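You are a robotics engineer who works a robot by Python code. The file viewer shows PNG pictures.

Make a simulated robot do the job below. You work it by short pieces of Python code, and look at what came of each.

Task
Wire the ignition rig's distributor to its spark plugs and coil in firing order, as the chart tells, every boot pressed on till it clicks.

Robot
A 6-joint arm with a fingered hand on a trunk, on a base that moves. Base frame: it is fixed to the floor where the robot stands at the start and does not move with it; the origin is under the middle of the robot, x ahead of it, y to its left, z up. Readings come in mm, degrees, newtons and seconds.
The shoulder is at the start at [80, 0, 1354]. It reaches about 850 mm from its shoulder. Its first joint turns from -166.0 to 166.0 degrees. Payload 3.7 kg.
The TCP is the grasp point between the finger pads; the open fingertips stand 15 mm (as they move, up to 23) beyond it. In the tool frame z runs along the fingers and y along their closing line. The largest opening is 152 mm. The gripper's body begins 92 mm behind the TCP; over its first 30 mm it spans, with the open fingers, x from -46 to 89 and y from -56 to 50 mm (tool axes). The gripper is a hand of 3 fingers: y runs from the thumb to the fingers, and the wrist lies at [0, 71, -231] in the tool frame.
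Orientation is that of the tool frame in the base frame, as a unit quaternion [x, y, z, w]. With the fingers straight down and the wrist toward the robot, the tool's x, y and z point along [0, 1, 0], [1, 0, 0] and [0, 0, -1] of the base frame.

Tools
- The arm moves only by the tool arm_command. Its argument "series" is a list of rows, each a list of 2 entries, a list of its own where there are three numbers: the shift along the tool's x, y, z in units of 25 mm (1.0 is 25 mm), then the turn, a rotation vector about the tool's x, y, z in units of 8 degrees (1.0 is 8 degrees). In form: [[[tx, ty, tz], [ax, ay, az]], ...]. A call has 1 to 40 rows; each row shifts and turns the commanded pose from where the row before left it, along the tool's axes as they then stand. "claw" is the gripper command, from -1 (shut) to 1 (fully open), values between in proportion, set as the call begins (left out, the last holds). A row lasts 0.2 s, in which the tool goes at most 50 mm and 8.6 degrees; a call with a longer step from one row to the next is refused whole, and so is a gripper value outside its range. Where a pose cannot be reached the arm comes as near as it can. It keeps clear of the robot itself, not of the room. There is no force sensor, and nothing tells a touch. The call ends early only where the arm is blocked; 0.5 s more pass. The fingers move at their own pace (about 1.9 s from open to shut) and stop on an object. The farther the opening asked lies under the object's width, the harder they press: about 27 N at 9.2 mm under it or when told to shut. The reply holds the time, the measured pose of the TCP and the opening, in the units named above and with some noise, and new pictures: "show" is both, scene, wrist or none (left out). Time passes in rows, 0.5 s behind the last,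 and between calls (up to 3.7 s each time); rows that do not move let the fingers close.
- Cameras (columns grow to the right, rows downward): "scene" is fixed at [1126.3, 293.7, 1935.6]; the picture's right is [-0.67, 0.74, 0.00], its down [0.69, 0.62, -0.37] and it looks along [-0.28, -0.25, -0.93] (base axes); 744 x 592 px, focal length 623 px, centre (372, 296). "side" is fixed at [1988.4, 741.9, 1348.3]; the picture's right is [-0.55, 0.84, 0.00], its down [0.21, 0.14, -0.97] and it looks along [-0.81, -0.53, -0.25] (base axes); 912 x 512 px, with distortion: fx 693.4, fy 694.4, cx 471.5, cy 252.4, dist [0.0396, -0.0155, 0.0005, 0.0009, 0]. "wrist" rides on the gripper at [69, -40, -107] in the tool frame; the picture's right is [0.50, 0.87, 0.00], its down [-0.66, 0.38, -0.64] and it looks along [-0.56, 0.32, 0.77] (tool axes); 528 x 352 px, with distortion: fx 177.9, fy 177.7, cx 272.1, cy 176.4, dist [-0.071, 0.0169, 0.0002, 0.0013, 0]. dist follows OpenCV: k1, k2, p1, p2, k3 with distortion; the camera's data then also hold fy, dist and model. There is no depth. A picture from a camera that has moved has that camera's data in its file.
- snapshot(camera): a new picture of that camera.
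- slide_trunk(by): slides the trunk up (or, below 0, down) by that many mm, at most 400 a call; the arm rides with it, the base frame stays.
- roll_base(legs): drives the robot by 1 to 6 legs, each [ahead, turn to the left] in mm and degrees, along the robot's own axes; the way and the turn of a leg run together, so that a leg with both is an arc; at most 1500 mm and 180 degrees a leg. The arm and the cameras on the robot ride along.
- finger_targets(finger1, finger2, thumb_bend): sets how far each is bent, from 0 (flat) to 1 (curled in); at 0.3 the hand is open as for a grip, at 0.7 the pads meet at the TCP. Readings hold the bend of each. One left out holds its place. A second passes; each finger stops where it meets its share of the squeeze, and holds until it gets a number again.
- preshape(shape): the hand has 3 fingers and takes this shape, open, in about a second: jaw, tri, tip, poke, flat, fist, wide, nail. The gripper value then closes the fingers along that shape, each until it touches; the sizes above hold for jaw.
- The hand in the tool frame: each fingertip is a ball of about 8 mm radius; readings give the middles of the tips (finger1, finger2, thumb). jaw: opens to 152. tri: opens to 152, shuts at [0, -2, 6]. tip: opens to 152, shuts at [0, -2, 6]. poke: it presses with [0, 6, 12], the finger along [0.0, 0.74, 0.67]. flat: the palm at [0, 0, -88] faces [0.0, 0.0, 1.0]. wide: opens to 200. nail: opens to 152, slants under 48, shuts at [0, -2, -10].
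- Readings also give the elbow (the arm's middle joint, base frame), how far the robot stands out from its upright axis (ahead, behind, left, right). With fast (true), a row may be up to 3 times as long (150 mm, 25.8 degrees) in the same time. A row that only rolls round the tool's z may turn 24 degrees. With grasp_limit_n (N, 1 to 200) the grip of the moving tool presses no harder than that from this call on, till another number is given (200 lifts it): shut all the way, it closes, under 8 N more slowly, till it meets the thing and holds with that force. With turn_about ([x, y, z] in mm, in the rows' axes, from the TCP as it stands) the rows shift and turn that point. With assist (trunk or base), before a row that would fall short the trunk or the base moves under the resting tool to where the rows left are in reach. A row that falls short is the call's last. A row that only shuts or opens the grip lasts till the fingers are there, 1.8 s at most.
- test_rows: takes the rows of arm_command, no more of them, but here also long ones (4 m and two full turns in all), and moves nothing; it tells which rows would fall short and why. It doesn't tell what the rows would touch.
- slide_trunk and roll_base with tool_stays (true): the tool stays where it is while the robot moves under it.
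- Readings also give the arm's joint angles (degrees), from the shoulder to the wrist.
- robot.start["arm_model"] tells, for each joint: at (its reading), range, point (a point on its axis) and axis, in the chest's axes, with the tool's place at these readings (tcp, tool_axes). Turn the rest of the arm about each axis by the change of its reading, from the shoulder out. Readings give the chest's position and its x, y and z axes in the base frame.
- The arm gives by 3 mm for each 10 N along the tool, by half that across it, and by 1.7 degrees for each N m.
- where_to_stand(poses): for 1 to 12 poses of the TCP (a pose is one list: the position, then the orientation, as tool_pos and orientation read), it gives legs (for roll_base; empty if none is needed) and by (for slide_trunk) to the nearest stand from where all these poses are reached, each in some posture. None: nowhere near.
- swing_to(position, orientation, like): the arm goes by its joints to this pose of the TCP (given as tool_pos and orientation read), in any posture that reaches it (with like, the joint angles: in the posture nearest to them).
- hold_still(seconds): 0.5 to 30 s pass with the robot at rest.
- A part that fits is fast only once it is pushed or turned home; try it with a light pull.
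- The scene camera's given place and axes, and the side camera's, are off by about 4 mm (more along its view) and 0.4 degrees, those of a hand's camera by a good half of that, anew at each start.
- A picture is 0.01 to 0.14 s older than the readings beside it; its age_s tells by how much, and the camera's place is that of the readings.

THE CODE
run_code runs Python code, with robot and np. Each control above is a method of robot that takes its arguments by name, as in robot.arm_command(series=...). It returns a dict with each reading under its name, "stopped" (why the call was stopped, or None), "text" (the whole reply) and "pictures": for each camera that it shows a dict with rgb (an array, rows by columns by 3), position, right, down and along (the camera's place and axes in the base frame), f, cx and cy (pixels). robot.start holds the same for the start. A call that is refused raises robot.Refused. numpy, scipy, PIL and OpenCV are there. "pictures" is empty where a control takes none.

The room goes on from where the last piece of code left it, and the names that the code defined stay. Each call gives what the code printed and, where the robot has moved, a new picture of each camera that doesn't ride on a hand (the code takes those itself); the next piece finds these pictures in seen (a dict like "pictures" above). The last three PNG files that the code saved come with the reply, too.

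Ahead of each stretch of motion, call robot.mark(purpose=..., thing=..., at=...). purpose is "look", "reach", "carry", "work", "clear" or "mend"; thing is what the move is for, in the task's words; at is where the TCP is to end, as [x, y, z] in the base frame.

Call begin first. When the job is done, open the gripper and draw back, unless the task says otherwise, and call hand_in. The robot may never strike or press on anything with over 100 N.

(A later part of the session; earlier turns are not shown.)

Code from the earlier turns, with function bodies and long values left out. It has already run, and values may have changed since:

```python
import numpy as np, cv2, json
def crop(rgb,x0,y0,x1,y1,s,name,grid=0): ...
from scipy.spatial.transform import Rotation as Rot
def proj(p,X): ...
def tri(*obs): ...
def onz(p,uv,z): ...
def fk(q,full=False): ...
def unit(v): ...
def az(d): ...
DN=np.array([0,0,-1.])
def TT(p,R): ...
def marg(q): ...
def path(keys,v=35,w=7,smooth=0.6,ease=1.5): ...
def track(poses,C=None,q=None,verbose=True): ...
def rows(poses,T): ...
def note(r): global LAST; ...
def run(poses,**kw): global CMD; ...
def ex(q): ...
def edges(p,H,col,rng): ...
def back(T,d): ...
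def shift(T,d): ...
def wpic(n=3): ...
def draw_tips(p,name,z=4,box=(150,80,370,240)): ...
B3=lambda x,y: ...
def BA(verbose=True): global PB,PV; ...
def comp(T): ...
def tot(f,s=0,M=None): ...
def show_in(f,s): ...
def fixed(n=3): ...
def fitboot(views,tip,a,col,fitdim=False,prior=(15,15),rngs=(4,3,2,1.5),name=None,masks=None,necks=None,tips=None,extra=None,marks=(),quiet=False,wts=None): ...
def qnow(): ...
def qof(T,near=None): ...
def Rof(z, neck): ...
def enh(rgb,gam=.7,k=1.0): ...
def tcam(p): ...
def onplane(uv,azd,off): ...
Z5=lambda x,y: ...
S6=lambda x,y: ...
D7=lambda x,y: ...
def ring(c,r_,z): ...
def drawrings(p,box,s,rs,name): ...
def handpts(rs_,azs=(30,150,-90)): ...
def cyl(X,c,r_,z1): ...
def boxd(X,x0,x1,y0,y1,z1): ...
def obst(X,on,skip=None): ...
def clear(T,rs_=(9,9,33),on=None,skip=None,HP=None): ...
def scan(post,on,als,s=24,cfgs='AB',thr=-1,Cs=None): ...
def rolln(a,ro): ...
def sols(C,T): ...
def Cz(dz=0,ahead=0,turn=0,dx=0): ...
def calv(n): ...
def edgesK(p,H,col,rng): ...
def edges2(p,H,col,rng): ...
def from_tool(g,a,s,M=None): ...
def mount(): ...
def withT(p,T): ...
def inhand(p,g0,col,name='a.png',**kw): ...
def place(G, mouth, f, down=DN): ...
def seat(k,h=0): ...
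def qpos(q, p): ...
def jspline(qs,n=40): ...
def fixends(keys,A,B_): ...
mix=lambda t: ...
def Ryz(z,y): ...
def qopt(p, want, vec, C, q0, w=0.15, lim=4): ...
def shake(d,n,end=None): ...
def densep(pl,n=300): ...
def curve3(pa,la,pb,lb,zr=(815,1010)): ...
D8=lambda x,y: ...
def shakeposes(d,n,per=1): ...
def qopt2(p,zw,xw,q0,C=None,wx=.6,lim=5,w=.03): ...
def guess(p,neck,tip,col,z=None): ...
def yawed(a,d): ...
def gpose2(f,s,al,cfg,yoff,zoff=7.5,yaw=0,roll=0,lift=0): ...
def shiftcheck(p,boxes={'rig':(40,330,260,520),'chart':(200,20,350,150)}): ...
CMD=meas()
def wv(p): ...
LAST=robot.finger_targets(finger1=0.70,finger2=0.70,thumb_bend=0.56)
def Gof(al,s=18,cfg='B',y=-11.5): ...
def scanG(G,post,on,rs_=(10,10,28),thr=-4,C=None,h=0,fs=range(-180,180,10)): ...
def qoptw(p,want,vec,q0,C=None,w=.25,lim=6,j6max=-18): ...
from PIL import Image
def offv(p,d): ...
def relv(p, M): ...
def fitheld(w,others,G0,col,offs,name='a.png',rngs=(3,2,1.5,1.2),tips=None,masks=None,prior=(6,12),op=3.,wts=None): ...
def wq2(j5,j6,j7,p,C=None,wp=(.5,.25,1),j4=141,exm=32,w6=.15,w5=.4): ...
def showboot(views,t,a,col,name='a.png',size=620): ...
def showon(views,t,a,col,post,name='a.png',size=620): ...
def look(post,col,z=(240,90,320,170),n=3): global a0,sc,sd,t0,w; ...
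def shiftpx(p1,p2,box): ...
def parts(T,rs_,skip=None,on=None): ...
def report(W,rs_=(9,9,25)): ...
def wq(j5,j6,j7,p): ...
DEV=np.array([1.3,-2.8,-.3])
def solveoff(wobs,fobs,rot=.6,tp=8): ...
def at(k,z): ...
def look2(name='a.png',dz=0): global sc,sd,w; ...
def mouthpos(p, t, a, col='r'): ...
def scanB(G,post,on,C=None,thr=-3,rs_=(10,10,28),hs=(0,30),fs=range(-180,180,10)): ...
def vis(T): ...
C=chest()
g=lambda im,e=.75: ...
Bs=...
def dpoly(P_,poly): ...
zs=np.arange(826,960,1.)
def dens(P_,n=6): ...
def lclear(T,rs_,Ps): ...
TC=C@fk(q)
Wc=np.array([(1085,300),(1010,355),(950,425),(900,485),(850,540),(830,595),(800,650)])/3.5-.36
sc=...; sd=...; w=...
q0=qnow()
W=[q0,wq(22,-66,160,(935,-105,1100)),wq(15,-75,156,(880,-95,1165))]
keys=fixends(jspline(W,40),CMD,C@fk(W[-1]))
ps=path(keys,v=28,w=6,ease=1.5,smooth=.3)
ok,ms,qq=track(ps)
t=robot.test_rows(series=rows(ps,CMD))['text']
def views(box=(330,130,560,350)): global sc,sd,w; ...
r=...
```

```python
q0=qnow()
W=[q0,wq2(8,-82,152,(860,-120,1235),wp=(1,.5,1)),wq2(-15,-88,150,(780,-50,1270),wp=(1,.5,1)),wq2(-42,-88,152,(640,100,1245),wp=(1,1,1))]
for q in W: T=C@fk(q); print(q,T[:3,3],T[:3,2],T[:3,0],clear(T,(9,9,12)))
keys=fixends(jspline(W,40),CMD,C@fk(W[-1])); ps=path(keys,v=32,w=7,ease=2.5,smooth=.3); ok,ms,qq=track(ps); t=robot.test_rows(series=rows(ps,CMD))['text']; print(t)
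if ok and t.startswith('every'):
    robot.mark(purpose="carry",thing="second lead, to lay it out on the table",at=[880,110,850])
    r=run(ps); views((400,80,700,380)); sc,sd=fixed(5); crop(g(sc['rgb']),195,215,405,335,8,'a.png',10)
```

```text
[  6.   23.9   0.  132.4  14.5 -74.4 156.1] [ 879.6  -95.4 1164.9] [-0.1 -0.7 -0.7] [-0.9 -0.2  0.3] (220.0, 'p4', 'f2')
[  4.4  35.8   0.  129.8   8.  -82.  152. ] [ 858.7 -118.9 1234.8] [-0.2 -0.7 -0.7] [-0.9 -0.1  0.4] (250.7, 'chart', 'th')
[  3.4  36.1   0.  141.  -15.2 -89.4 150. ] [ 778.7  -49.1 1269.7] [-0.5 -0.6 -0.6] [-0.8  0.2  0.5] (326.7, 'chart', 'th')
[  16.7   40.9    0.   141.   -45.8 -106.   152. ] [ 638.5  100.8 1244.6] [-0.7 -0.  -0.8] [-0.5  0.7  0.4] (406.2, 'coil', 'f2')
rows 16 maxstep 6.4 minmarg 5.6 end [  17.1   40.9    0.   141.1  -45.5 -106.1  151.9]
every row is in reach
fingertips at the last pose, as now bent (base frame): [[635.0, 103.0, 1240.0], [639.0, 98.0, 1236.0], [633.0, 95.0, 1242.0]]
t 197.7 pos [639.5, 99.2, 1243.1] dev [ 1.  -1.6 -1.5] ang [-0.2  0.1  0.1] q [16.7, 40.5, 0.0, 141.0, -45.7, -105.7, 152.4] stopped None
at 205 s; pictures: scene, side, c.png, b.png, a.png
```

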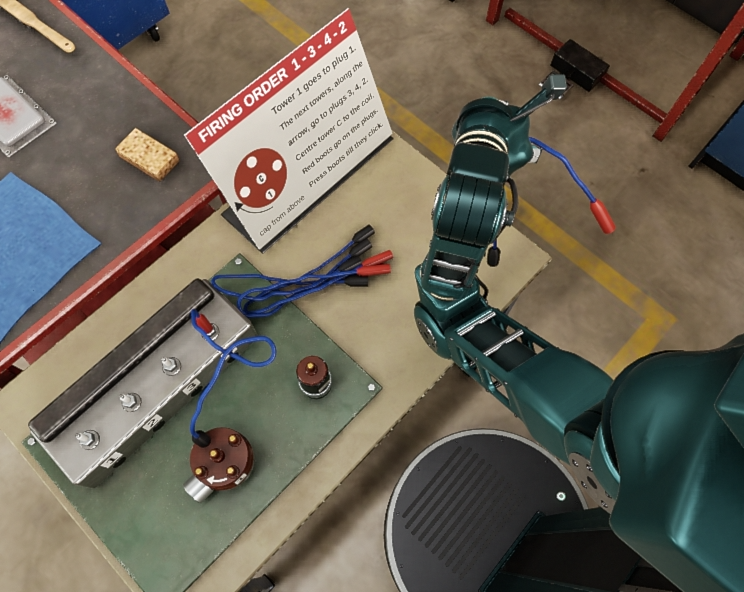

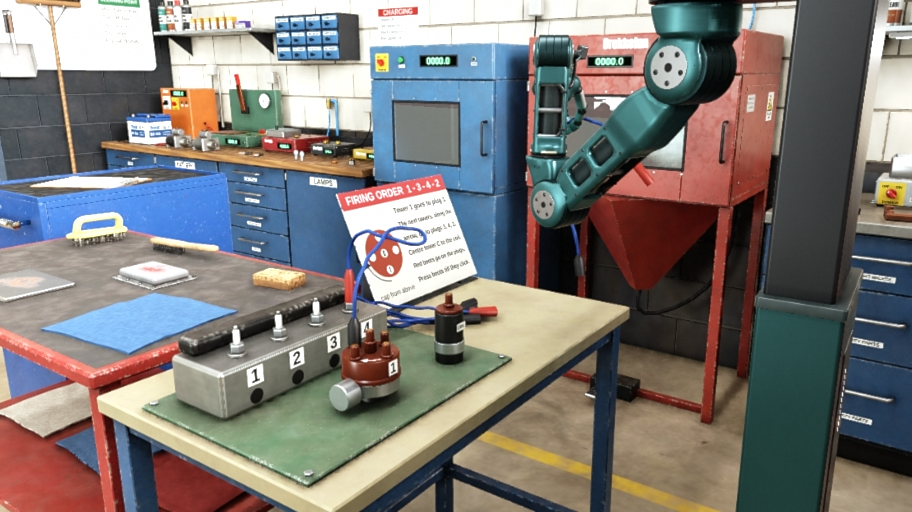

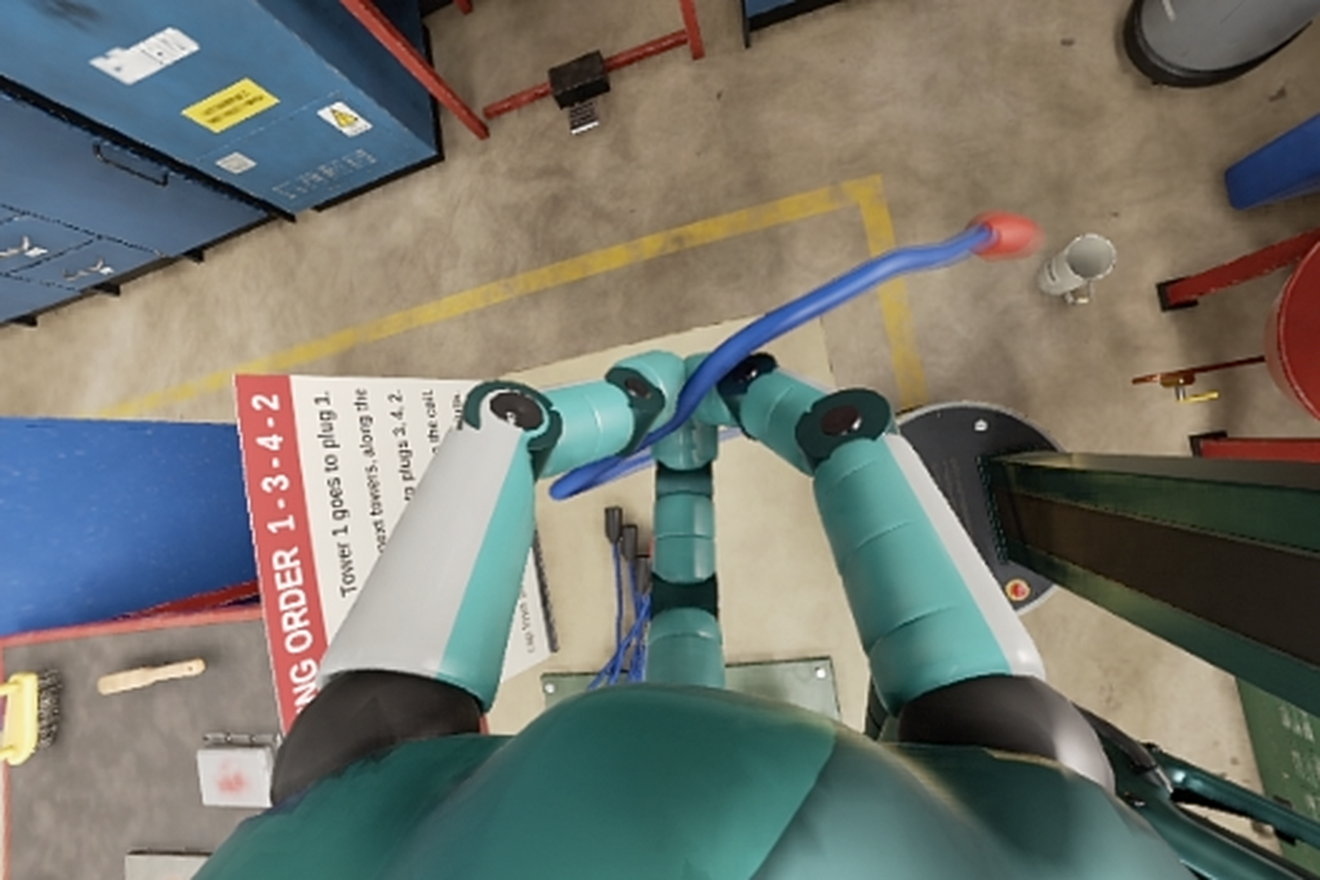

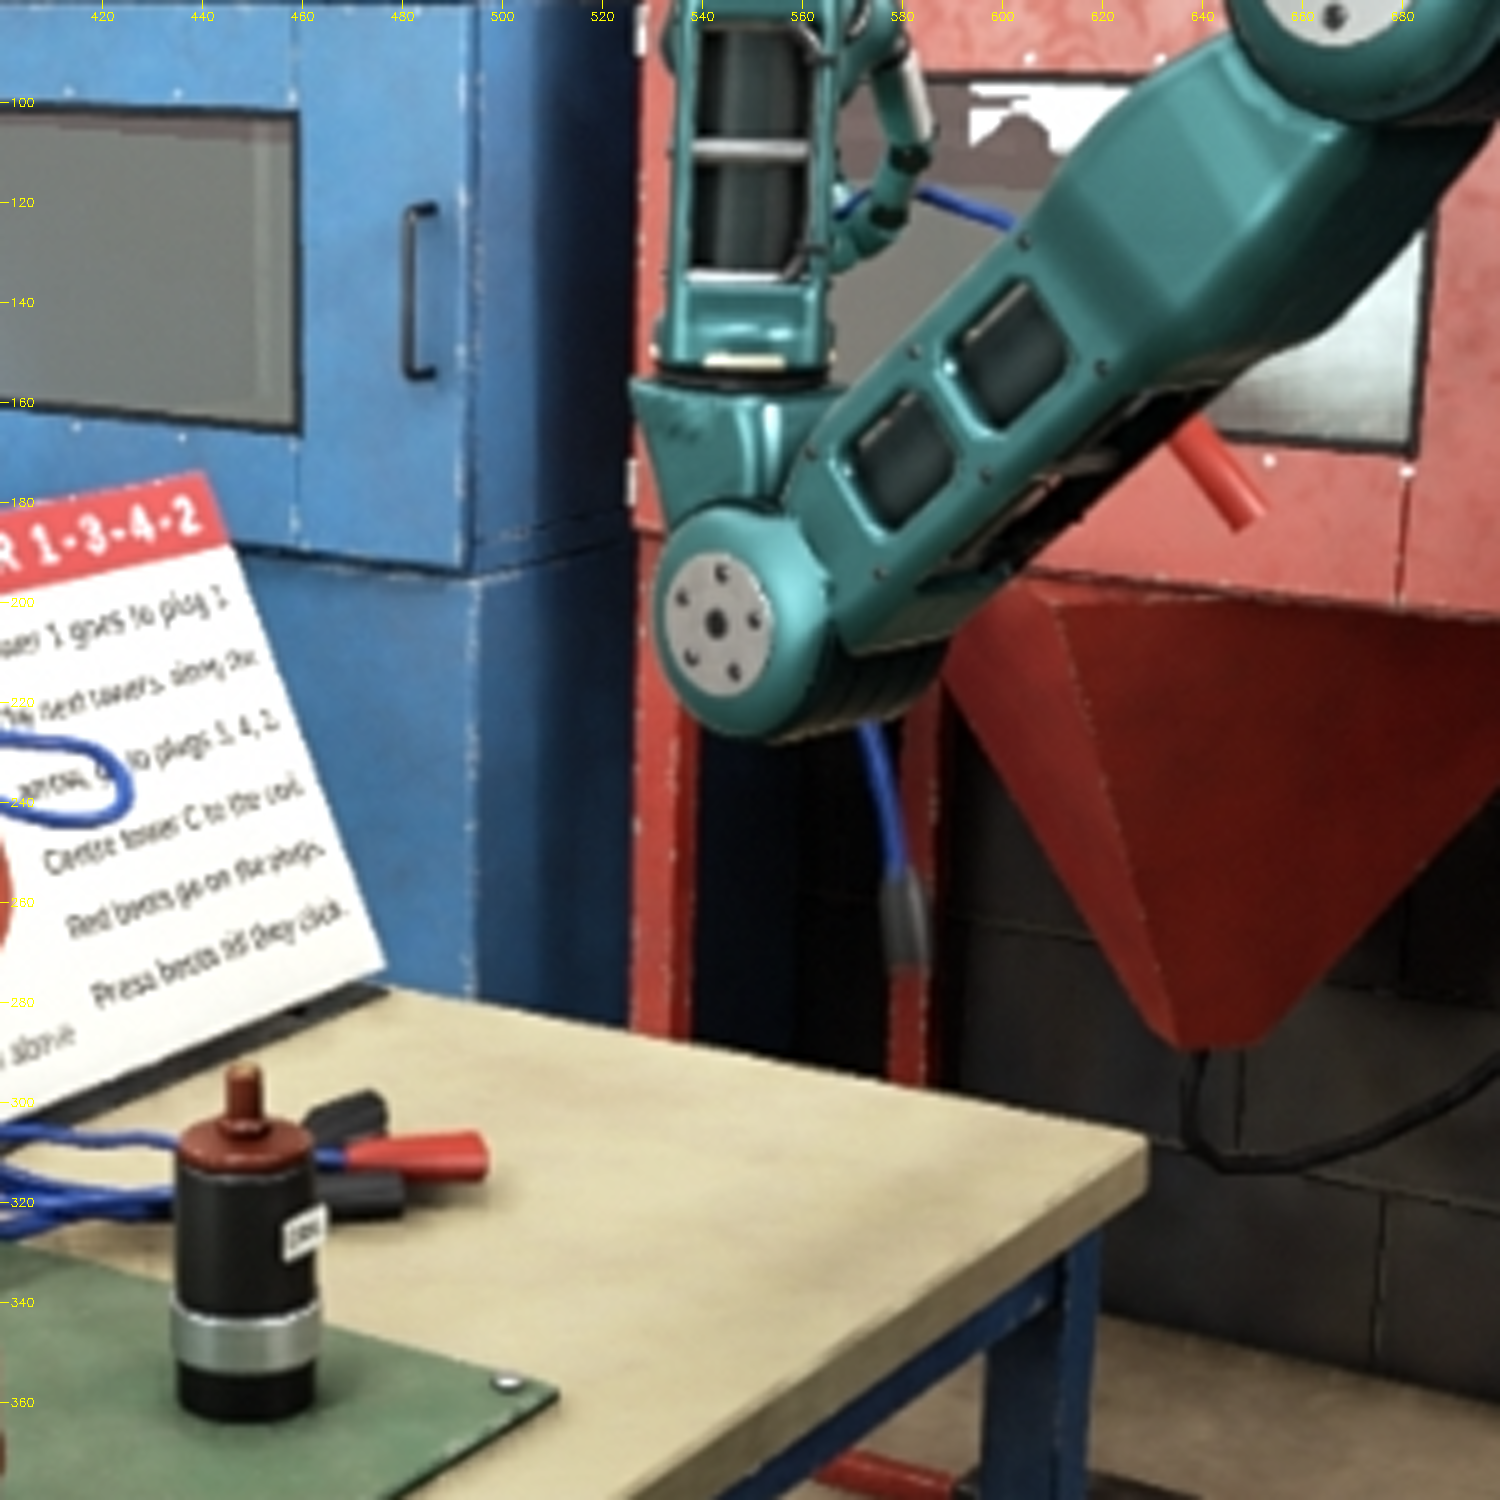

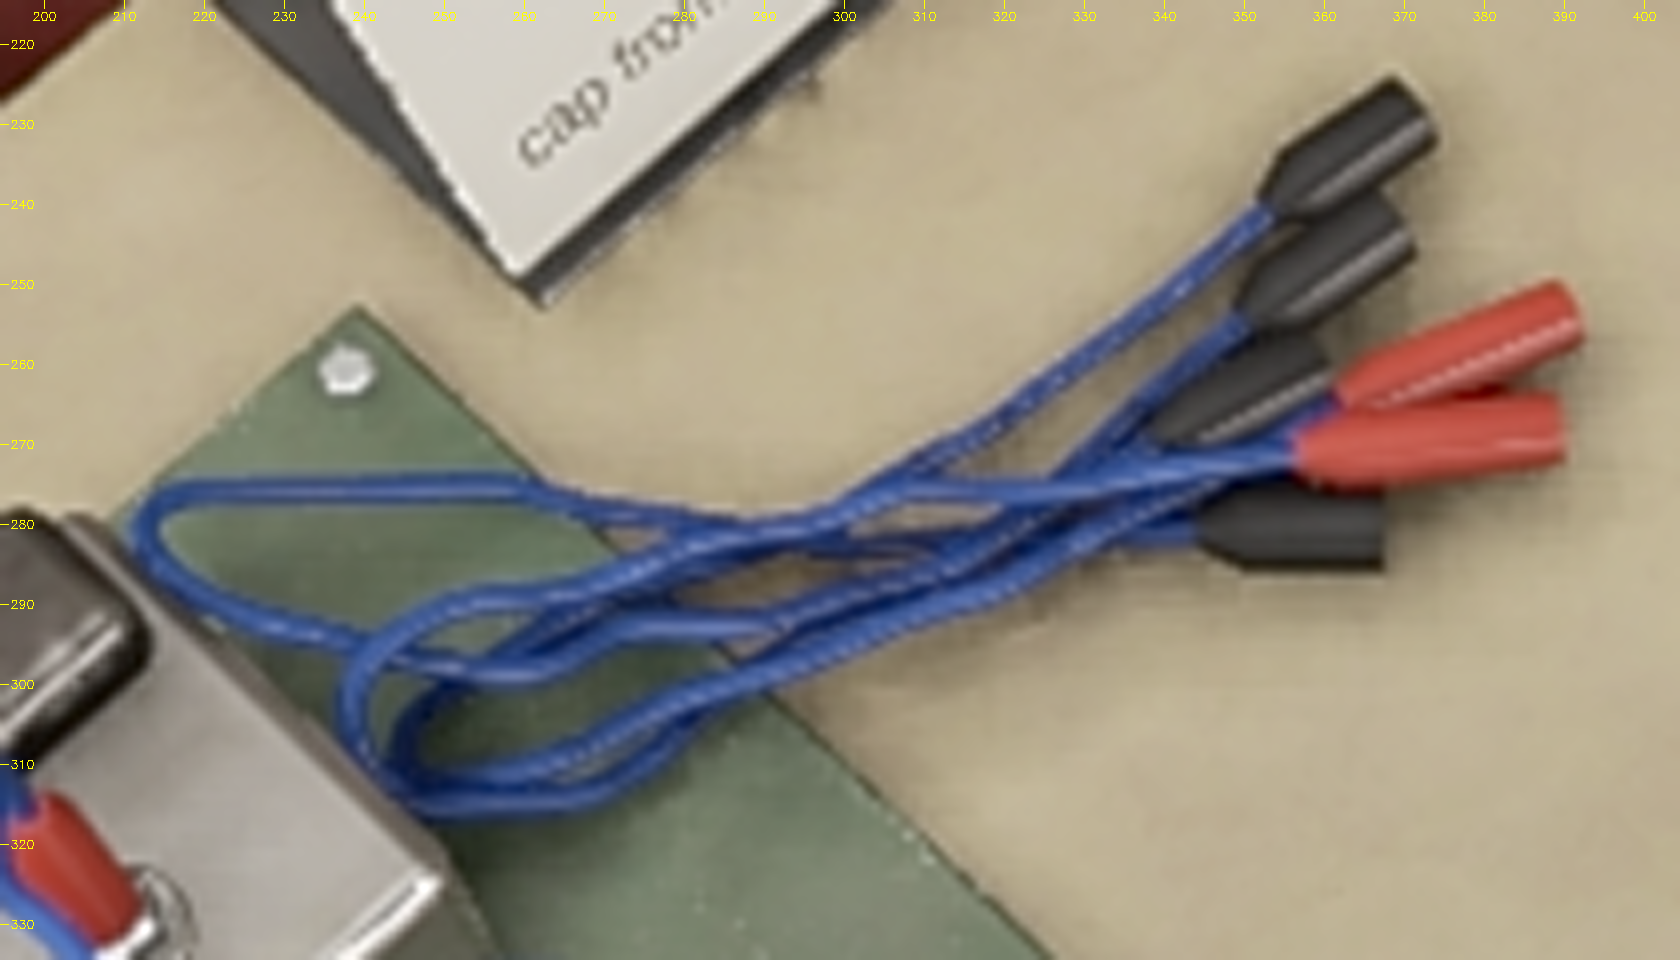

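```python
sc,sd=fixed(3); print(tri((sc,(493,263)),(sd,(581,273))))
q0=qnow(); W=[q0]
for p,zw,xw in [((605,45,1185),(-.55,-.2,-.8),(-.75,.45,.4)),((665,60,1125),(-.5,-.25,-.8),(-.8,.3,.45)),((750,85,1030),(-.4,-.3,-.85),(-.9,.1,.4)),((812,105,930),(-.3,-.3,-.9),(-.95,-.05,.3)),((835,118,862),(-.2,-.25,-.95),(-.97,-.1,.2))]:
    q,T=qopt2(np.array(p,float),zw,xw,W[-1],lim=7); W.append(q); print(q,T[:3,3],T[:3,2]*100,T[:3,0]*100,round(ex(q)),clear(T,(9,9,12)))
keys=fixends(jspline(W,50),CMD,C@fk(W[-1])); ps=path(keys,v=30,w=7,ease=2,smooth=.3); ok,ms,qq=track(ps); t=robot.test_rows(series=rows(ps,CMD))['text']; print(t)
```

```text
(array([639.9, 142.4, 923.2]), [np.float64(0.005693760109418457), np.float64(0.005693760109357441)])
[ 30.3  34.3   0.  134.  -10.7 -99.1 155.8] [ 605.   45. 1185.] [-55.5 -20.1 -80.7] [-77.8  46.9  41.7] 271 (349.0, 'table', 'f2')
[  24.4   23.5    0.   140.    -9.7 -100.1  153.3] [ 664.8   59.6 1124.9] [-51.1 -18.2 -84. ] [-84.1  31.   44.4] 233 (289.0, 'table', 'f2')
[ 11.9   8.1   0.  140.  -14.6 -95.6 158. ] [ 749.8   84.  1029.5] [-43.7  -9.  -89.5] [-89.4  15.   42.2] 161 (194.1, 'table', 'f2')
[ 12.1 -14.8   0.  136.6   2.1 -64.7 155.7] [812.  104.9 930. ] [-29.1 -27.8 -91.6] [-94.7  -5.4  31.7] 28 (95.0, 'table', 'f2')
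[ 12.8 -15.    0.  126.1   8.2 -63.2 154.3] [834.9 117.7 862.1] [-17.7 -15.6 -97.2] [-97.1 -13.7  19.9] 27 (28.1, 'table', 'f2')
rows 20 maxstep 11.5 minmarg 6.6 end [ 13.1 -15.2   0.  126.2   8.5 -63.2 154. ]
every row is in reach
fingertips at the last pose, as now bent (base frame): [[831.0, 117.0, 856.0], [838.0, 119.0, 854.0], [836.0, 110.0, 856.0]]
at 209 s; pictures: scene, side
```

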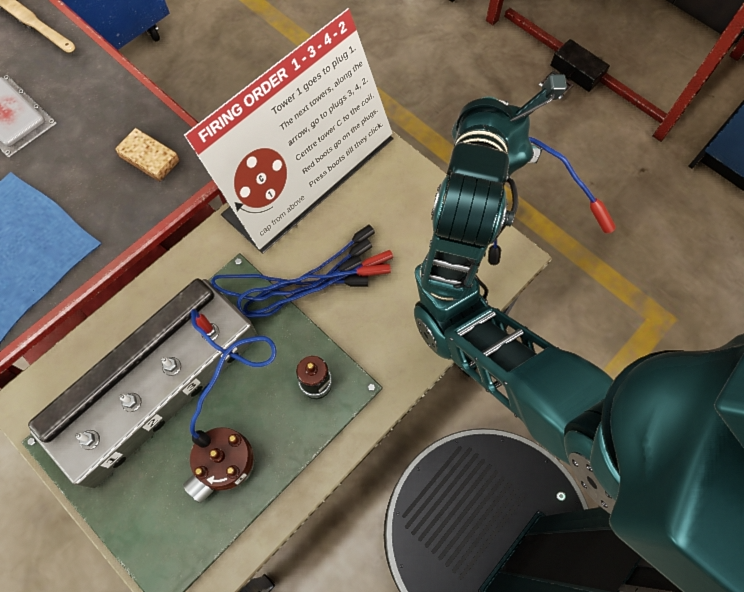

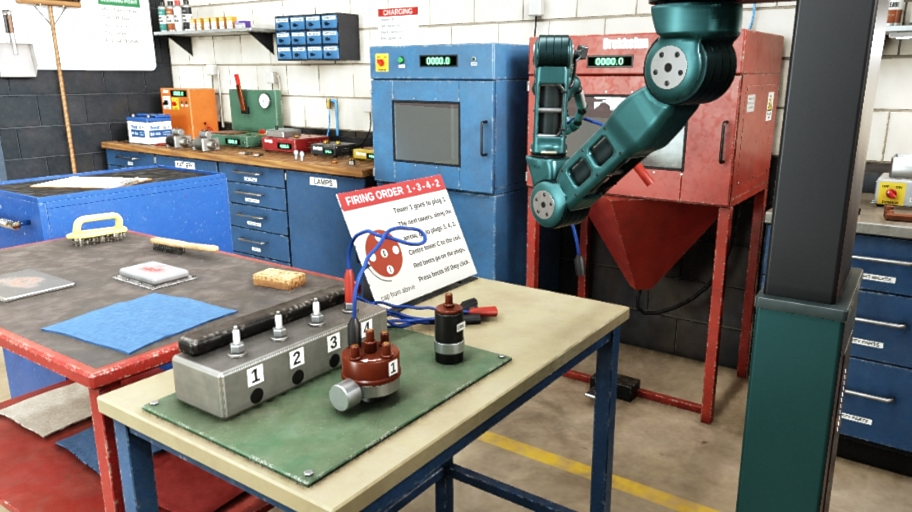

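```python
W=[q0]
for p,zw,a_ in [((615,25,1160),(-.55,-.25,-.8),160),((680,45,1100),(-.5,-.3,-.8),180),((755,75,1015),(-.4,-.35,-.85),198),((812,95,930),(-.28,-.33,-.9),210),((832,105,868),(-.18,-.25,-.95),214)]:
    xw=az(a_); zw=unit(zw); xw=xw+np.array([0,0,-(xw@zw)/zw[2]])
    q,T=qopt2(np.array(p,float),zw,xw,W[-1],lim=7); W.append(q); print(q,T[:3,3],T[:3,2]*100,T[:3,0]*100,round(ex(q)),clear(T,(9,9,12)))
keys=fixends(jspline(W,50),CMD,C@fk(W[-1])); ps=path(keys,v=30,w=7,ease=2,smooth=.3); ok,ms,qq=track(ps); t=robot.test_rows(series=rows(ps,CMD))['text']; print(t)
if ok and t.startswith('every'):
    r=run(ps); views((420,220,660,400))
```

```text
[ 30.4  30.5   0.  132.2  -2.6 -94.6 150.1] [ 615.   25. 1160.] [-54.9 -24.9 -79.8] [-82.7  30.2  47.5] 255 (323.8, 'table', 'f2')
[ 27.5  17.9   0.  140.    7.3 -95.6 140.3] [ 680.    44.9 1100. ] [-50.4 -29.4 -81.2] [-84.9  -0.4  52.8] 202 (263.9, 'table', 'f2')
[ 23.4   6.    0.  140.   16.6 -97.9 132.2] [ 754.7   74.2 1014.5] [-37.9 -24.2 -89.3] [-81.9 -36.2  44.6] 145 (179.4, 'table', 'f2')
[ 20.4 -11.6   0.  135.2  23.9 -76.  123.6] [812.  95. 930.] [-28.  -33.  -90.1] [-78.9 -45.6  41.2] 48 (94.8, 'table', 'f2')
[ 20.9 -12.8   0.  124.9  29.2 -73.  119.9] [832. 105. 868.] [-18.  -25.  -95.1] [-79.3 -53.5  29.1] 41 (33.6, 'table', 'f2')
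rows 20 maxstep 10.2 minmarg 6.7 end [ 21.2 -13.    0.  125.1  29.5 -73.2 119.6]
every row is in reach
fingertips at the last pose, as now bent (base frame): [[828.0, 102.0, 862.0], [834.0, 107.0, 860.0], [835.0, 98.0, 862.0]]
t 212.9 pos [833.3, 104.0, 867.4] dev [ 2.1 -2.3 -0.5] ang [-0.1 -0.1  0.1] q [20.7, -12.7, 0.0, 124.5, 29.5, -72.7, 119.9] stopped None
at 213 s; pictures: scene, side, c.png, b.png
```

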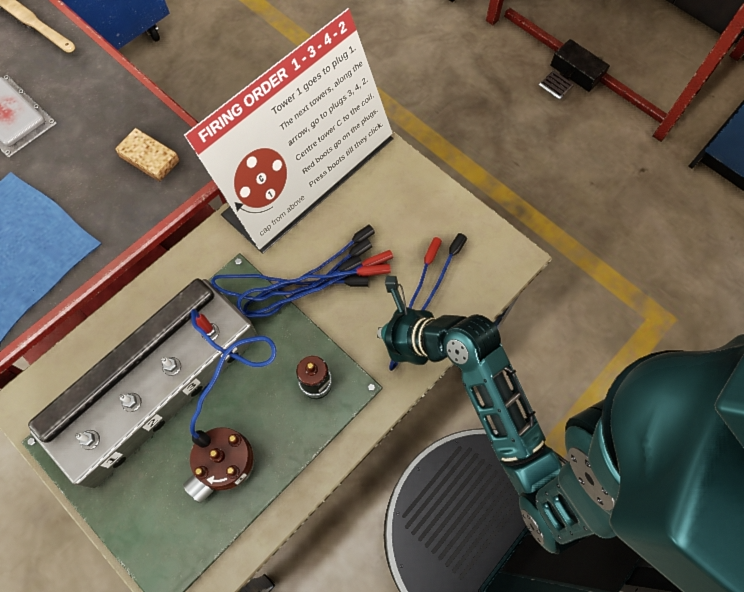

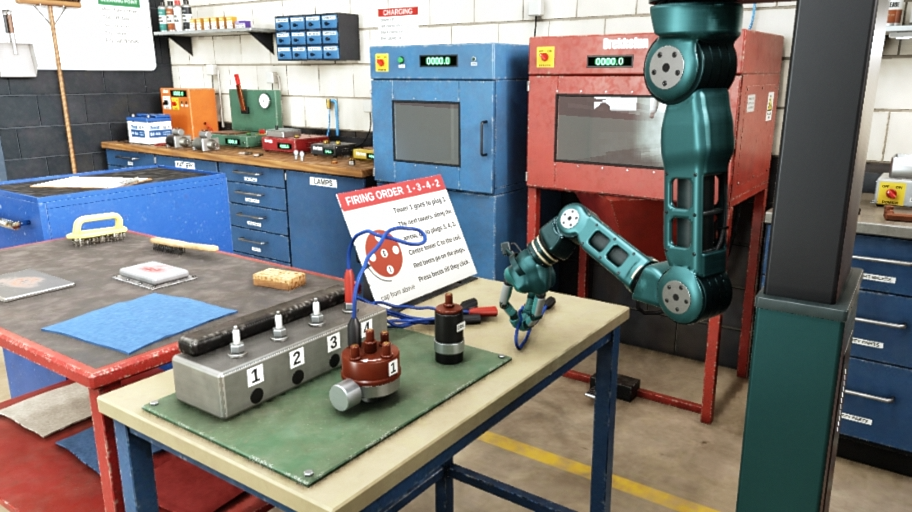

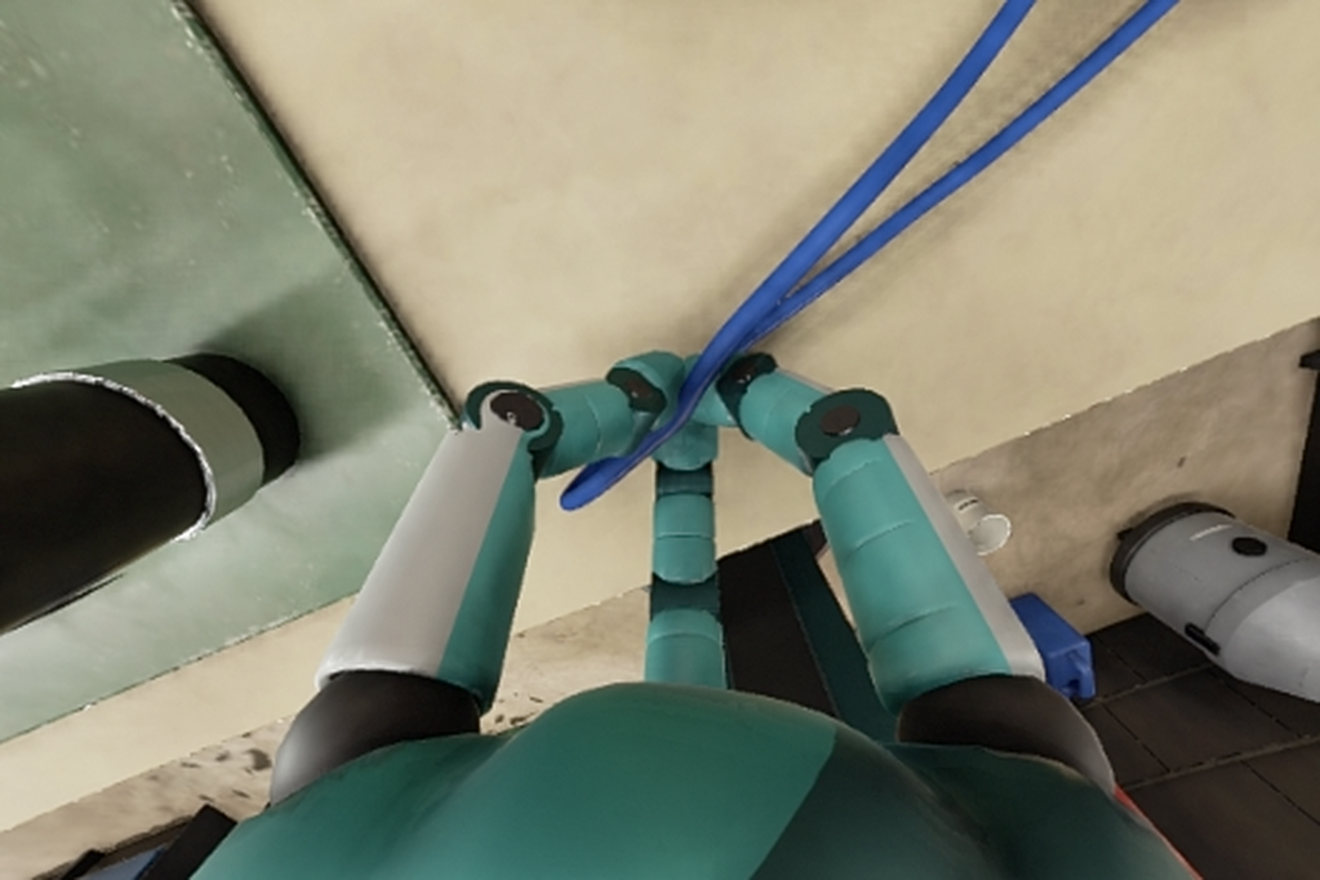

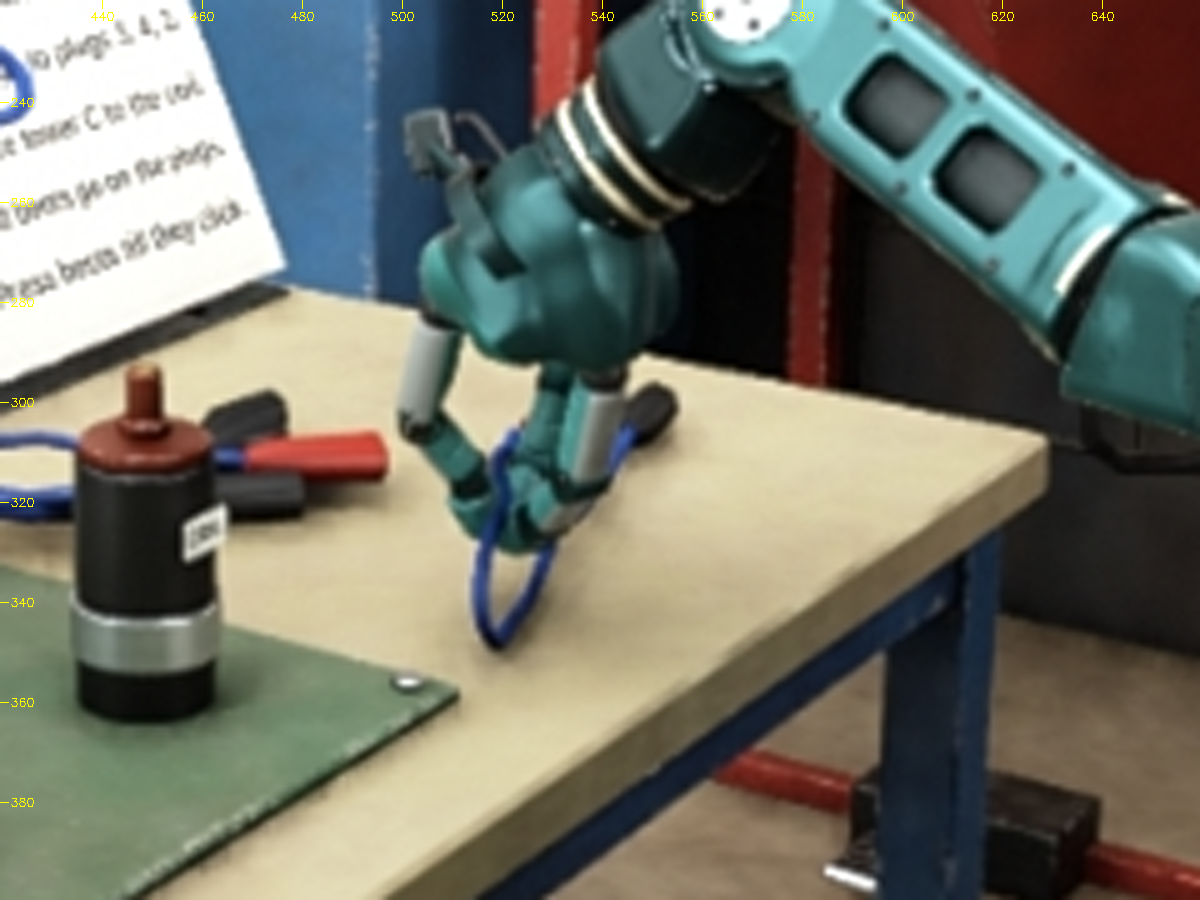

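```python
sc,sd=fixed(6); crop(g(sd['rgb']),345,280,450,335,16,'b.png',10); crop(g(sc['rgb']),200,255,320,330,14,'a.png',10)
for uv in [(213,282),(217,276),(240,275.3),(260,275.5),(290,281),(225,291),(240,295),(258,299),(272,292)]:
    print(uv,[ (onz(sc,uv,z).round().tolist(),proj(sd,onz(sc,uv,z)).round(1).tolist()) for z in (830,860,890)])
```

```text
(213, 282) [([990.0, -245.0, 830.0], [339.9, 327.5]), ([993.0, -231.0, 860.0], [343.1, 315.7]), ([997.0, -216.0, 890.0], [346.4, 303.7])]
(217, 276) [([976.0, -249.0, 830.0], [343.1, 325.2]), ([980.0, -234.0, 860.0], [346.3, 313.6]), ([984.0, -219.0, 890.0], [349.5, 301.7])]
(240, 275.3) [([945.0, -217.0, 830.0], [364.3, 323.7]), ([950.0, -203.0, 860.0], [367.1, 312.2]), ([955.0, -189.0, 890.0], [370.0, 300.4])]
(260, 275.5) [([919.0, -188.0, 830.0], [382.6, 322.6]), ([925.0, -175.0, 860.0], [385.1, 311.2]), ([931.0, -162.0, 890.0], [387.7, 299.5])]
(290, 281) [([888.0, -137.0, 830.0], [410.4, 322.8]), ([895.0, -125.0, 860.0], [412.5, 311.4]), ([901.0, -114.0, 890.0], [414.7, 299.6])]
(225, 291) [([987.0, -214.0, 830.0], [351.7, 329.9]), ([991.0, -201.0, 860.0], [354.8, 318.0]), ([995.0, -187.0, 890.0], [357.9, 305.8])]
(240, 295) [([973.0, -187.0, 830.0], [366.1, 330.4]), ([977.0, -174.0, 860.0], [368.9, 318.5]), ([982.0, -161.0, 890.0], [371.8, 306.3])]
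(258, 299) [([956.0, -156.0, 830.0], [383.2, 330.8]), ([960.0, -144.0, 860.0], [385.7, 318.8]), ([965.0, -131.0, 890.0], [388.4, 306.6])]
(272, 292) [([928.0, -146.0, 830.0], [395.3, 327.6]), ([933.0, -134.0, 860.0], [397.7, 315.8]), ([939.0, -122.0, 890.0], [400.1, 303.8])]
at 213 s; pictures: b.png, a.png
```

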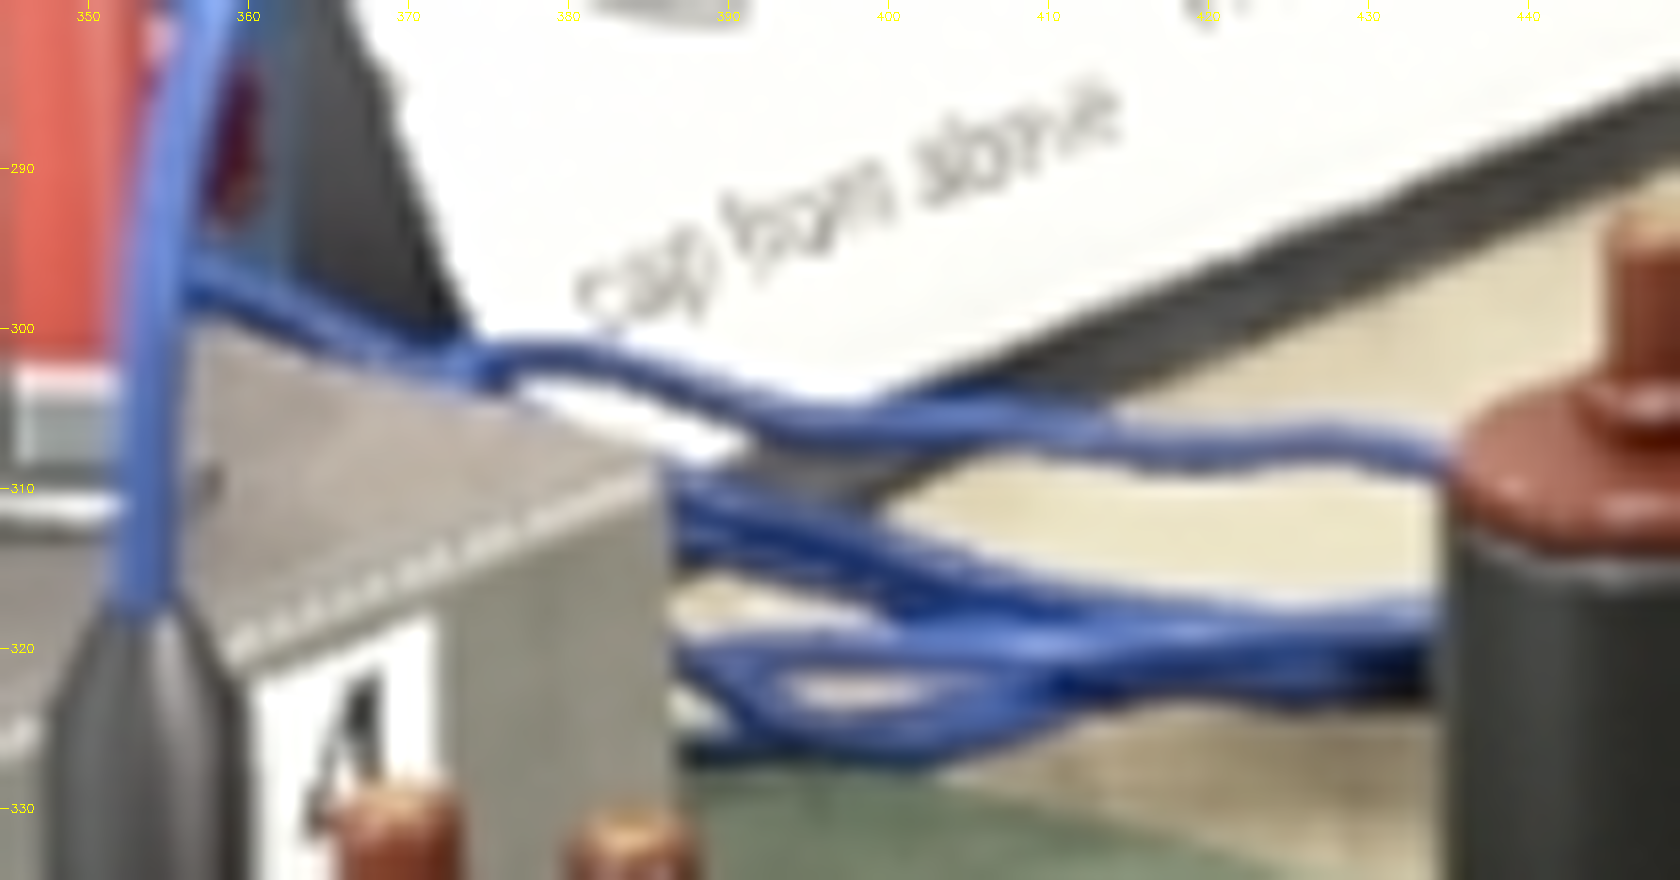

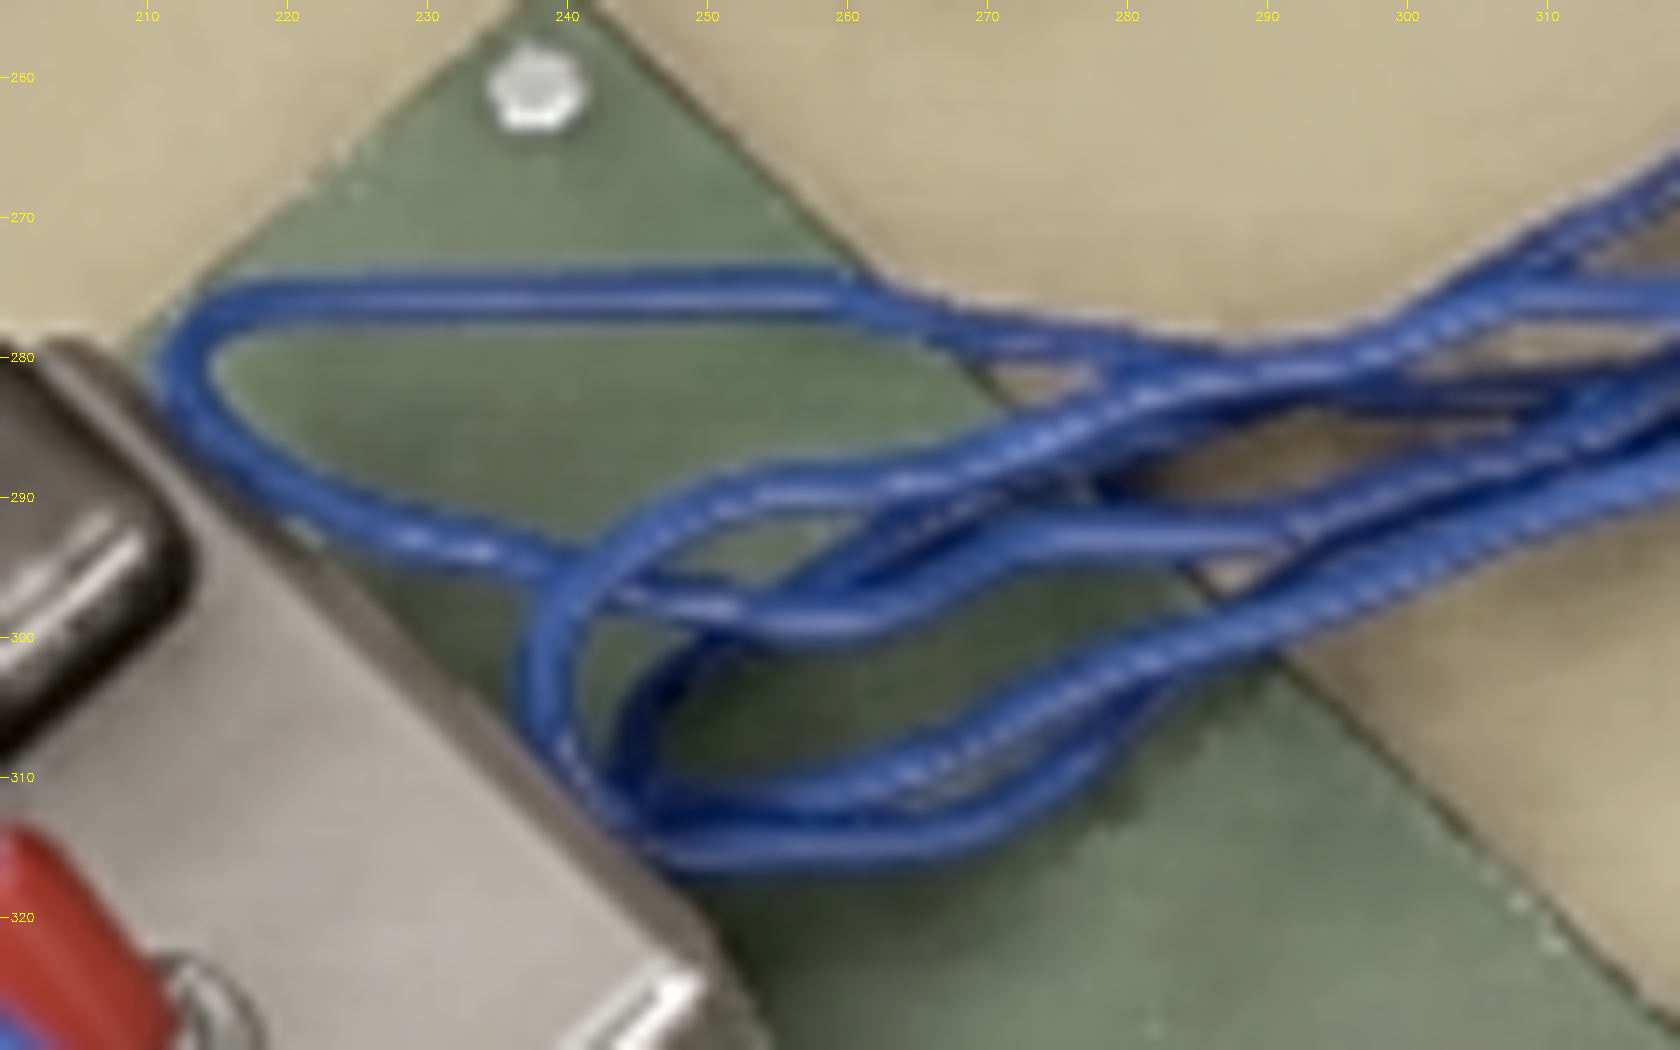

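```python
FS=np.array([onz(sc,uv,z) for uv,z in [((290,281),846),((260,275.5),865),((240,275.5),885),((217,276),905),((213,282),908)]])
NS=np.array([onz(sc,uv,z) for uv,z in [((213,282),908),((225,291),895),((240,295),882),((258,299),873),((272,292),862),((292,292),850)]])
O1=np.array([onz(sc,uv,z) for uv,z in [((308,276),866),((285,282),873),((255,289),890),((243,294),897),((238,303),893),((243,312),870)]])
print(FS,NS,O1); NSd,O1d=dens(NS[1:]),dens(O1); q0=qnow(); best=[]
for k in (.0,.3,.55):
  Pc_=FS[2]*(1-k)+FS[3]*k; dS_=unit(FS[3]-FS[2])
  for j5 in range(-45,100,15):
    for j6 in range(-105,-14,15):
        for j7 in list(range(-30,61,15))+[135,150,165]:
            q=q0.copy(); q[:4]=[0,20,0,90]; q[4:]=[j5,j6,j7]; q=qpos(q,Pc_); T=C@fk(q)
            if abs(T[:3,0]@dS_)<.85 or np.linalg.norm(T[:3,3]-Pc_)>1: continue
            q=qpos(q,Pc_-T[:3,:3]@[0,-14,-7]); T=C@fk(q)
            if marg(q)<6 or ex(q)<28 or q[3]<25: continue
            c=clear(T,(11,11,34)); l1_=lclear(T,(11,11,34),NSd); l2_=lclear(T,(11,11,34),O1d); an=np.degrees(np.arccos(abs(T[:3,0]@dS_)))
            best.append((round(min(c[0],12)+min(l1_,4)+min(l2_,8)-an*.3,1),k,np.round(q),np.round(T[:3,2],2),c,l1_,l2_,round(an)))
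for b in sorted(best,key=lambda b:-b[0])[:12]: print(b)
```

```text
[[ 891.8 -130.9  846. ]
 [ 925.9 -173.   865. ]
 [ 954.4 -191.4  885. ]
 [ 986.3 -212.   905. ]
 [ 999.5 -207.1  908. ]] [[ 999.5 -207.1  908. ]
 [ 995.2 -184.4  895. ]
 [ 980.5 -164.5  882. ]
 [ 962.4 -138.3  873. ]
 [ 933.5 -133.6  862. ]
 [ 906.  -110.7  850. ]] [[ 866.3 -105.4  866. ]
 [ 905.3 -125.8  873. ]
 [ 955.2 -149.4  890. ]
 [ 977.6 -155.3  897. ]
 [ 995.  -151.   893. ]
 [ 998.  -141.3  870. ]]
at 213 s; pictures: none, as the robot has not moved
```

```python
Pc_=FS[2]*.7+FS[3]*.3; dS_=unit(FS[3]-FS[2]); print(Pc_,dS_)
for sg in (-1,1):
  for yw in (0,20,-20):
    for lean in (0,20):
        for ro in (20,35,50):
            d_=Rot.from_rotvec([0,0,np.radians(yw)]).apply(dS_); el=np.arcsin(d_[2])-np.radians(lean); d_=np.r_[unit(d_[:2].tolist()+[0])[:2]*np.cos(el),np.sin(el)]
            x=sg*d_; n=unit(DN-x*(x@DN)); s_=np.cross(x,n); s_*=-np.sign(s_[1]); z=unit(n*np.cos(np.radians(ro))+s_*np.sin(np.radians(ro))); R=np.array([x,np.cross(z,x),z]).T
            T=TT(Pc_-R@[0,-14,-7],R); s=sols(C,T)
            if s: print(sg,yw,lean,ro,np.round(z,2),[np.round(q) for q in s],clear(T,(11,11,34)),lclear(T,(11,11,34),NSd),lclear(T,(11,11,34),O1d))
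```

```text
[ 964.  -197.5  891. ] [ 0.7 -0.5  0.5]
-1 0 0 20 [ 0.2 -0.5 -0.8] [array([ -9.,  27.,   0.,  68., 141.,  40.,  76.]), array([  -9.,   27.,    0.,   68.,  -39.,  -40., -104.])] (-7.6, 'cover', 'f2') -8.3 -7.6
-1 0 0 35 [ 0.  -0.7 -0.7] [array([-14.,  25.,   0.,  62., 106.,  42., 108.]), array([-14.,  25.,   0.,  62., -74., -42., -72.])] (-11.9, 'block', 'f2') -8.5 1.5
-1 0 0 50 [-0.2 -0.8 -0.6] [array([ -19.,   29.,    0.,   43., -103.,  -55.,  -40.])] (-18.2, 'block', 'f2') -8.8 10.9
-1 0 20 20 [-0.1 -0.4 -0.9] [array([-14.,  36.,   0.,  56., 131.,  52.,  69.]), array([ -14.,   36.,    0.,   56.,  -49.,  -52., -111.])] (-16.3, 'cover', 'f2') -5.7 -10.9
-1 0 20 35 [-0.2 -0.5 -0.8] [array([-18.,  32.,   0.,  52., 105.,  50.,  93.]), array([-18.,  32.,   0.,  52., -75., -50., -87.])] (-18.7, 'block', 'f2') -0.7 -8.0
-1 0 20 50 [-0.3 -0.7 -0.6] [array([ -21.,   35.,    0.,   33., -104.,  -58.,  -57.])] (-27.2, 'block', 'f2') -7.5 0.4
-1 20 0 20 [ 0.3 -0.4 -0.8] [array([  -1.,   27.,    0.,   68.,    1.,  -31., -150.])] (1.6, 'block', 'f2') -10.9 -6.3
-1 20 0 35 [ 0.2 -0.6 -0.7] [array([ -5.,  21.,   0.,  69., 138.,  17.,  72.]), array([  -5.,   21.,    0.,   69.,  -42.,  -17., -108.])] (-5.3, 'block', 'f2') -9.2 -10.3
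-1 20 0 50 [ 0.1 -0.8 -0.6] [array([-10.,  20.,   0.,  59.,  66.,  26., 144.]), array([ -10.,   20.,    0.,   59., -114.,  -26.,  -36.])] (-38.4, 'coil', 'wrist') -7.6 -1.3
-1 20 20 20 [ 0.1 -0.4 -0.9] [array([ -8.,  30.,   0.,  66., 156.,  39.,  36.]), array([  -8.,   30.,    0.,   66.,  -24.,  -39., -144.])] (-7.1, 'block', 'f2') -8.6 -1.1
-1 20 20 35 [-0.  -0.6 -0.8] [array([-11.,  24.,   0.,  67., 126.,  27.,  65.]), array([ -11.,   24.,    0.,   67.,  -54.,  -27., -115.])] (-14.5, 'block', 'f2') -4.4 -7.1
-1 20 20 50 [-0.1 -0.8 -0.6] [array([-13.,  21.,   0.,  58.,  71.,  29., 119.]), array([ -13.,   21.,    0.,   58., -109.,  -29.,  -61.])] (-39.3, 'coil', 'wrist') 0.8 -9.5
-1 -20 0 20 [-0.  -0.6 -0.8] [array([-15.,  33.,   0.,  57., -59., -58., -76.])] (-13.1, 'cover', 'f2') -10.7 -1.1
-1 -20 0 35 [-0.2 -0.7 -0.7] [array([-21.,  38.,   0.,  37., -82., -65., -52.])] (-20.1, 'cover', 'f2') -7.5 3.1
-1 -20 20 20 [-0.2 -0.3 -0.9] [array([-18.,  51.,   0.,  26., -63., -63., -80.])] (-20.3, 'cover', 'f2') -7.1 -9.4
1 0 0 35 [ 0.  -0.7 -0.7] [array([  1.,  40.,   0.,  53.,  26., -82.,  31.])] (2.4, 'block', 'th') -10.9 -12.4
1 0 0 50 [-0.2 -0.8 -0.6] [array([ -4.,  31.,   0.,  66.,  16., -72.,  39.])] (-12.4, 'p4', 'cam') -4.0 -10.5
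1 0 20 35 [-0.2 -0.5 -0.8] [array([ -6.,  56.,   0.,  26.,   9., -81.,  38.])] (-1.3, 'p4', 'cam') -12.9 -12.8
1 0 20 50 [-0.3 -0.7 -0.6] [array([-10.,  42.,   0.,  51.,  -1., -80.,  45.])] (-12.2, 'p4', 'cam') -5.3 -10.7
1 20 0 35 [ 0.2 -0.6 -0.7] [array([  4.,  50.,   0.,  34.,  28., -85.,   5.])] (22.0, 'block', 'th') -7.6 -6.8
1 20 0 50 [ 0.1 -0.8 -0.6] [array([  2.,  34.,   0.,  60.,  25., -79.,  13.])] (15.0, 'block', 'th') -10.0 0.6
1 20 20 35 [-0.  -0.6 -0.8] [array([ -4.,  56.,   0.,  26.,   9., -85.,  16.])] (-2.0, 'p4', 'cam') -6.9 -6.8
1 20 20 50 [-0.1 -0.8 -0.6] [array([ -6.,  38.,   0.,  57.,   4., -83.,  20.])] (-0.0, 'p4', 'cam') -10.6 4.0
1 -20 0 20 [-0.  -0.6 -0.8] [array([  2.,  47.,   0.,  42.,  33., -81.,  44.])] (-6.6, 'block', 'th') -11.1 2.0
1 -20 0 35 [-0.2 -0.7 -0.7] [array([ -4.,  37.,   0.,  58.,  19., -75.,  55.])] (-13.7, 'block', 'th') -6.3 2.8
1 -20 0 50 [-0.4 -0.7 -0.6] [array([-11.,  33.,   0.,  62.,   3., -66.,  66.])] (-17.5, 'block', 'th') 1.7 5.8
1 -20 20 50 [-0.6 -0.5 -0.6] [array([-14.,  52.,   0.,  30.,  -7., -71.,  70.])] (-18.3, 'block', 'th') 0.9 6.8
at 213 s; pictures: none, as the robot has not moved
```

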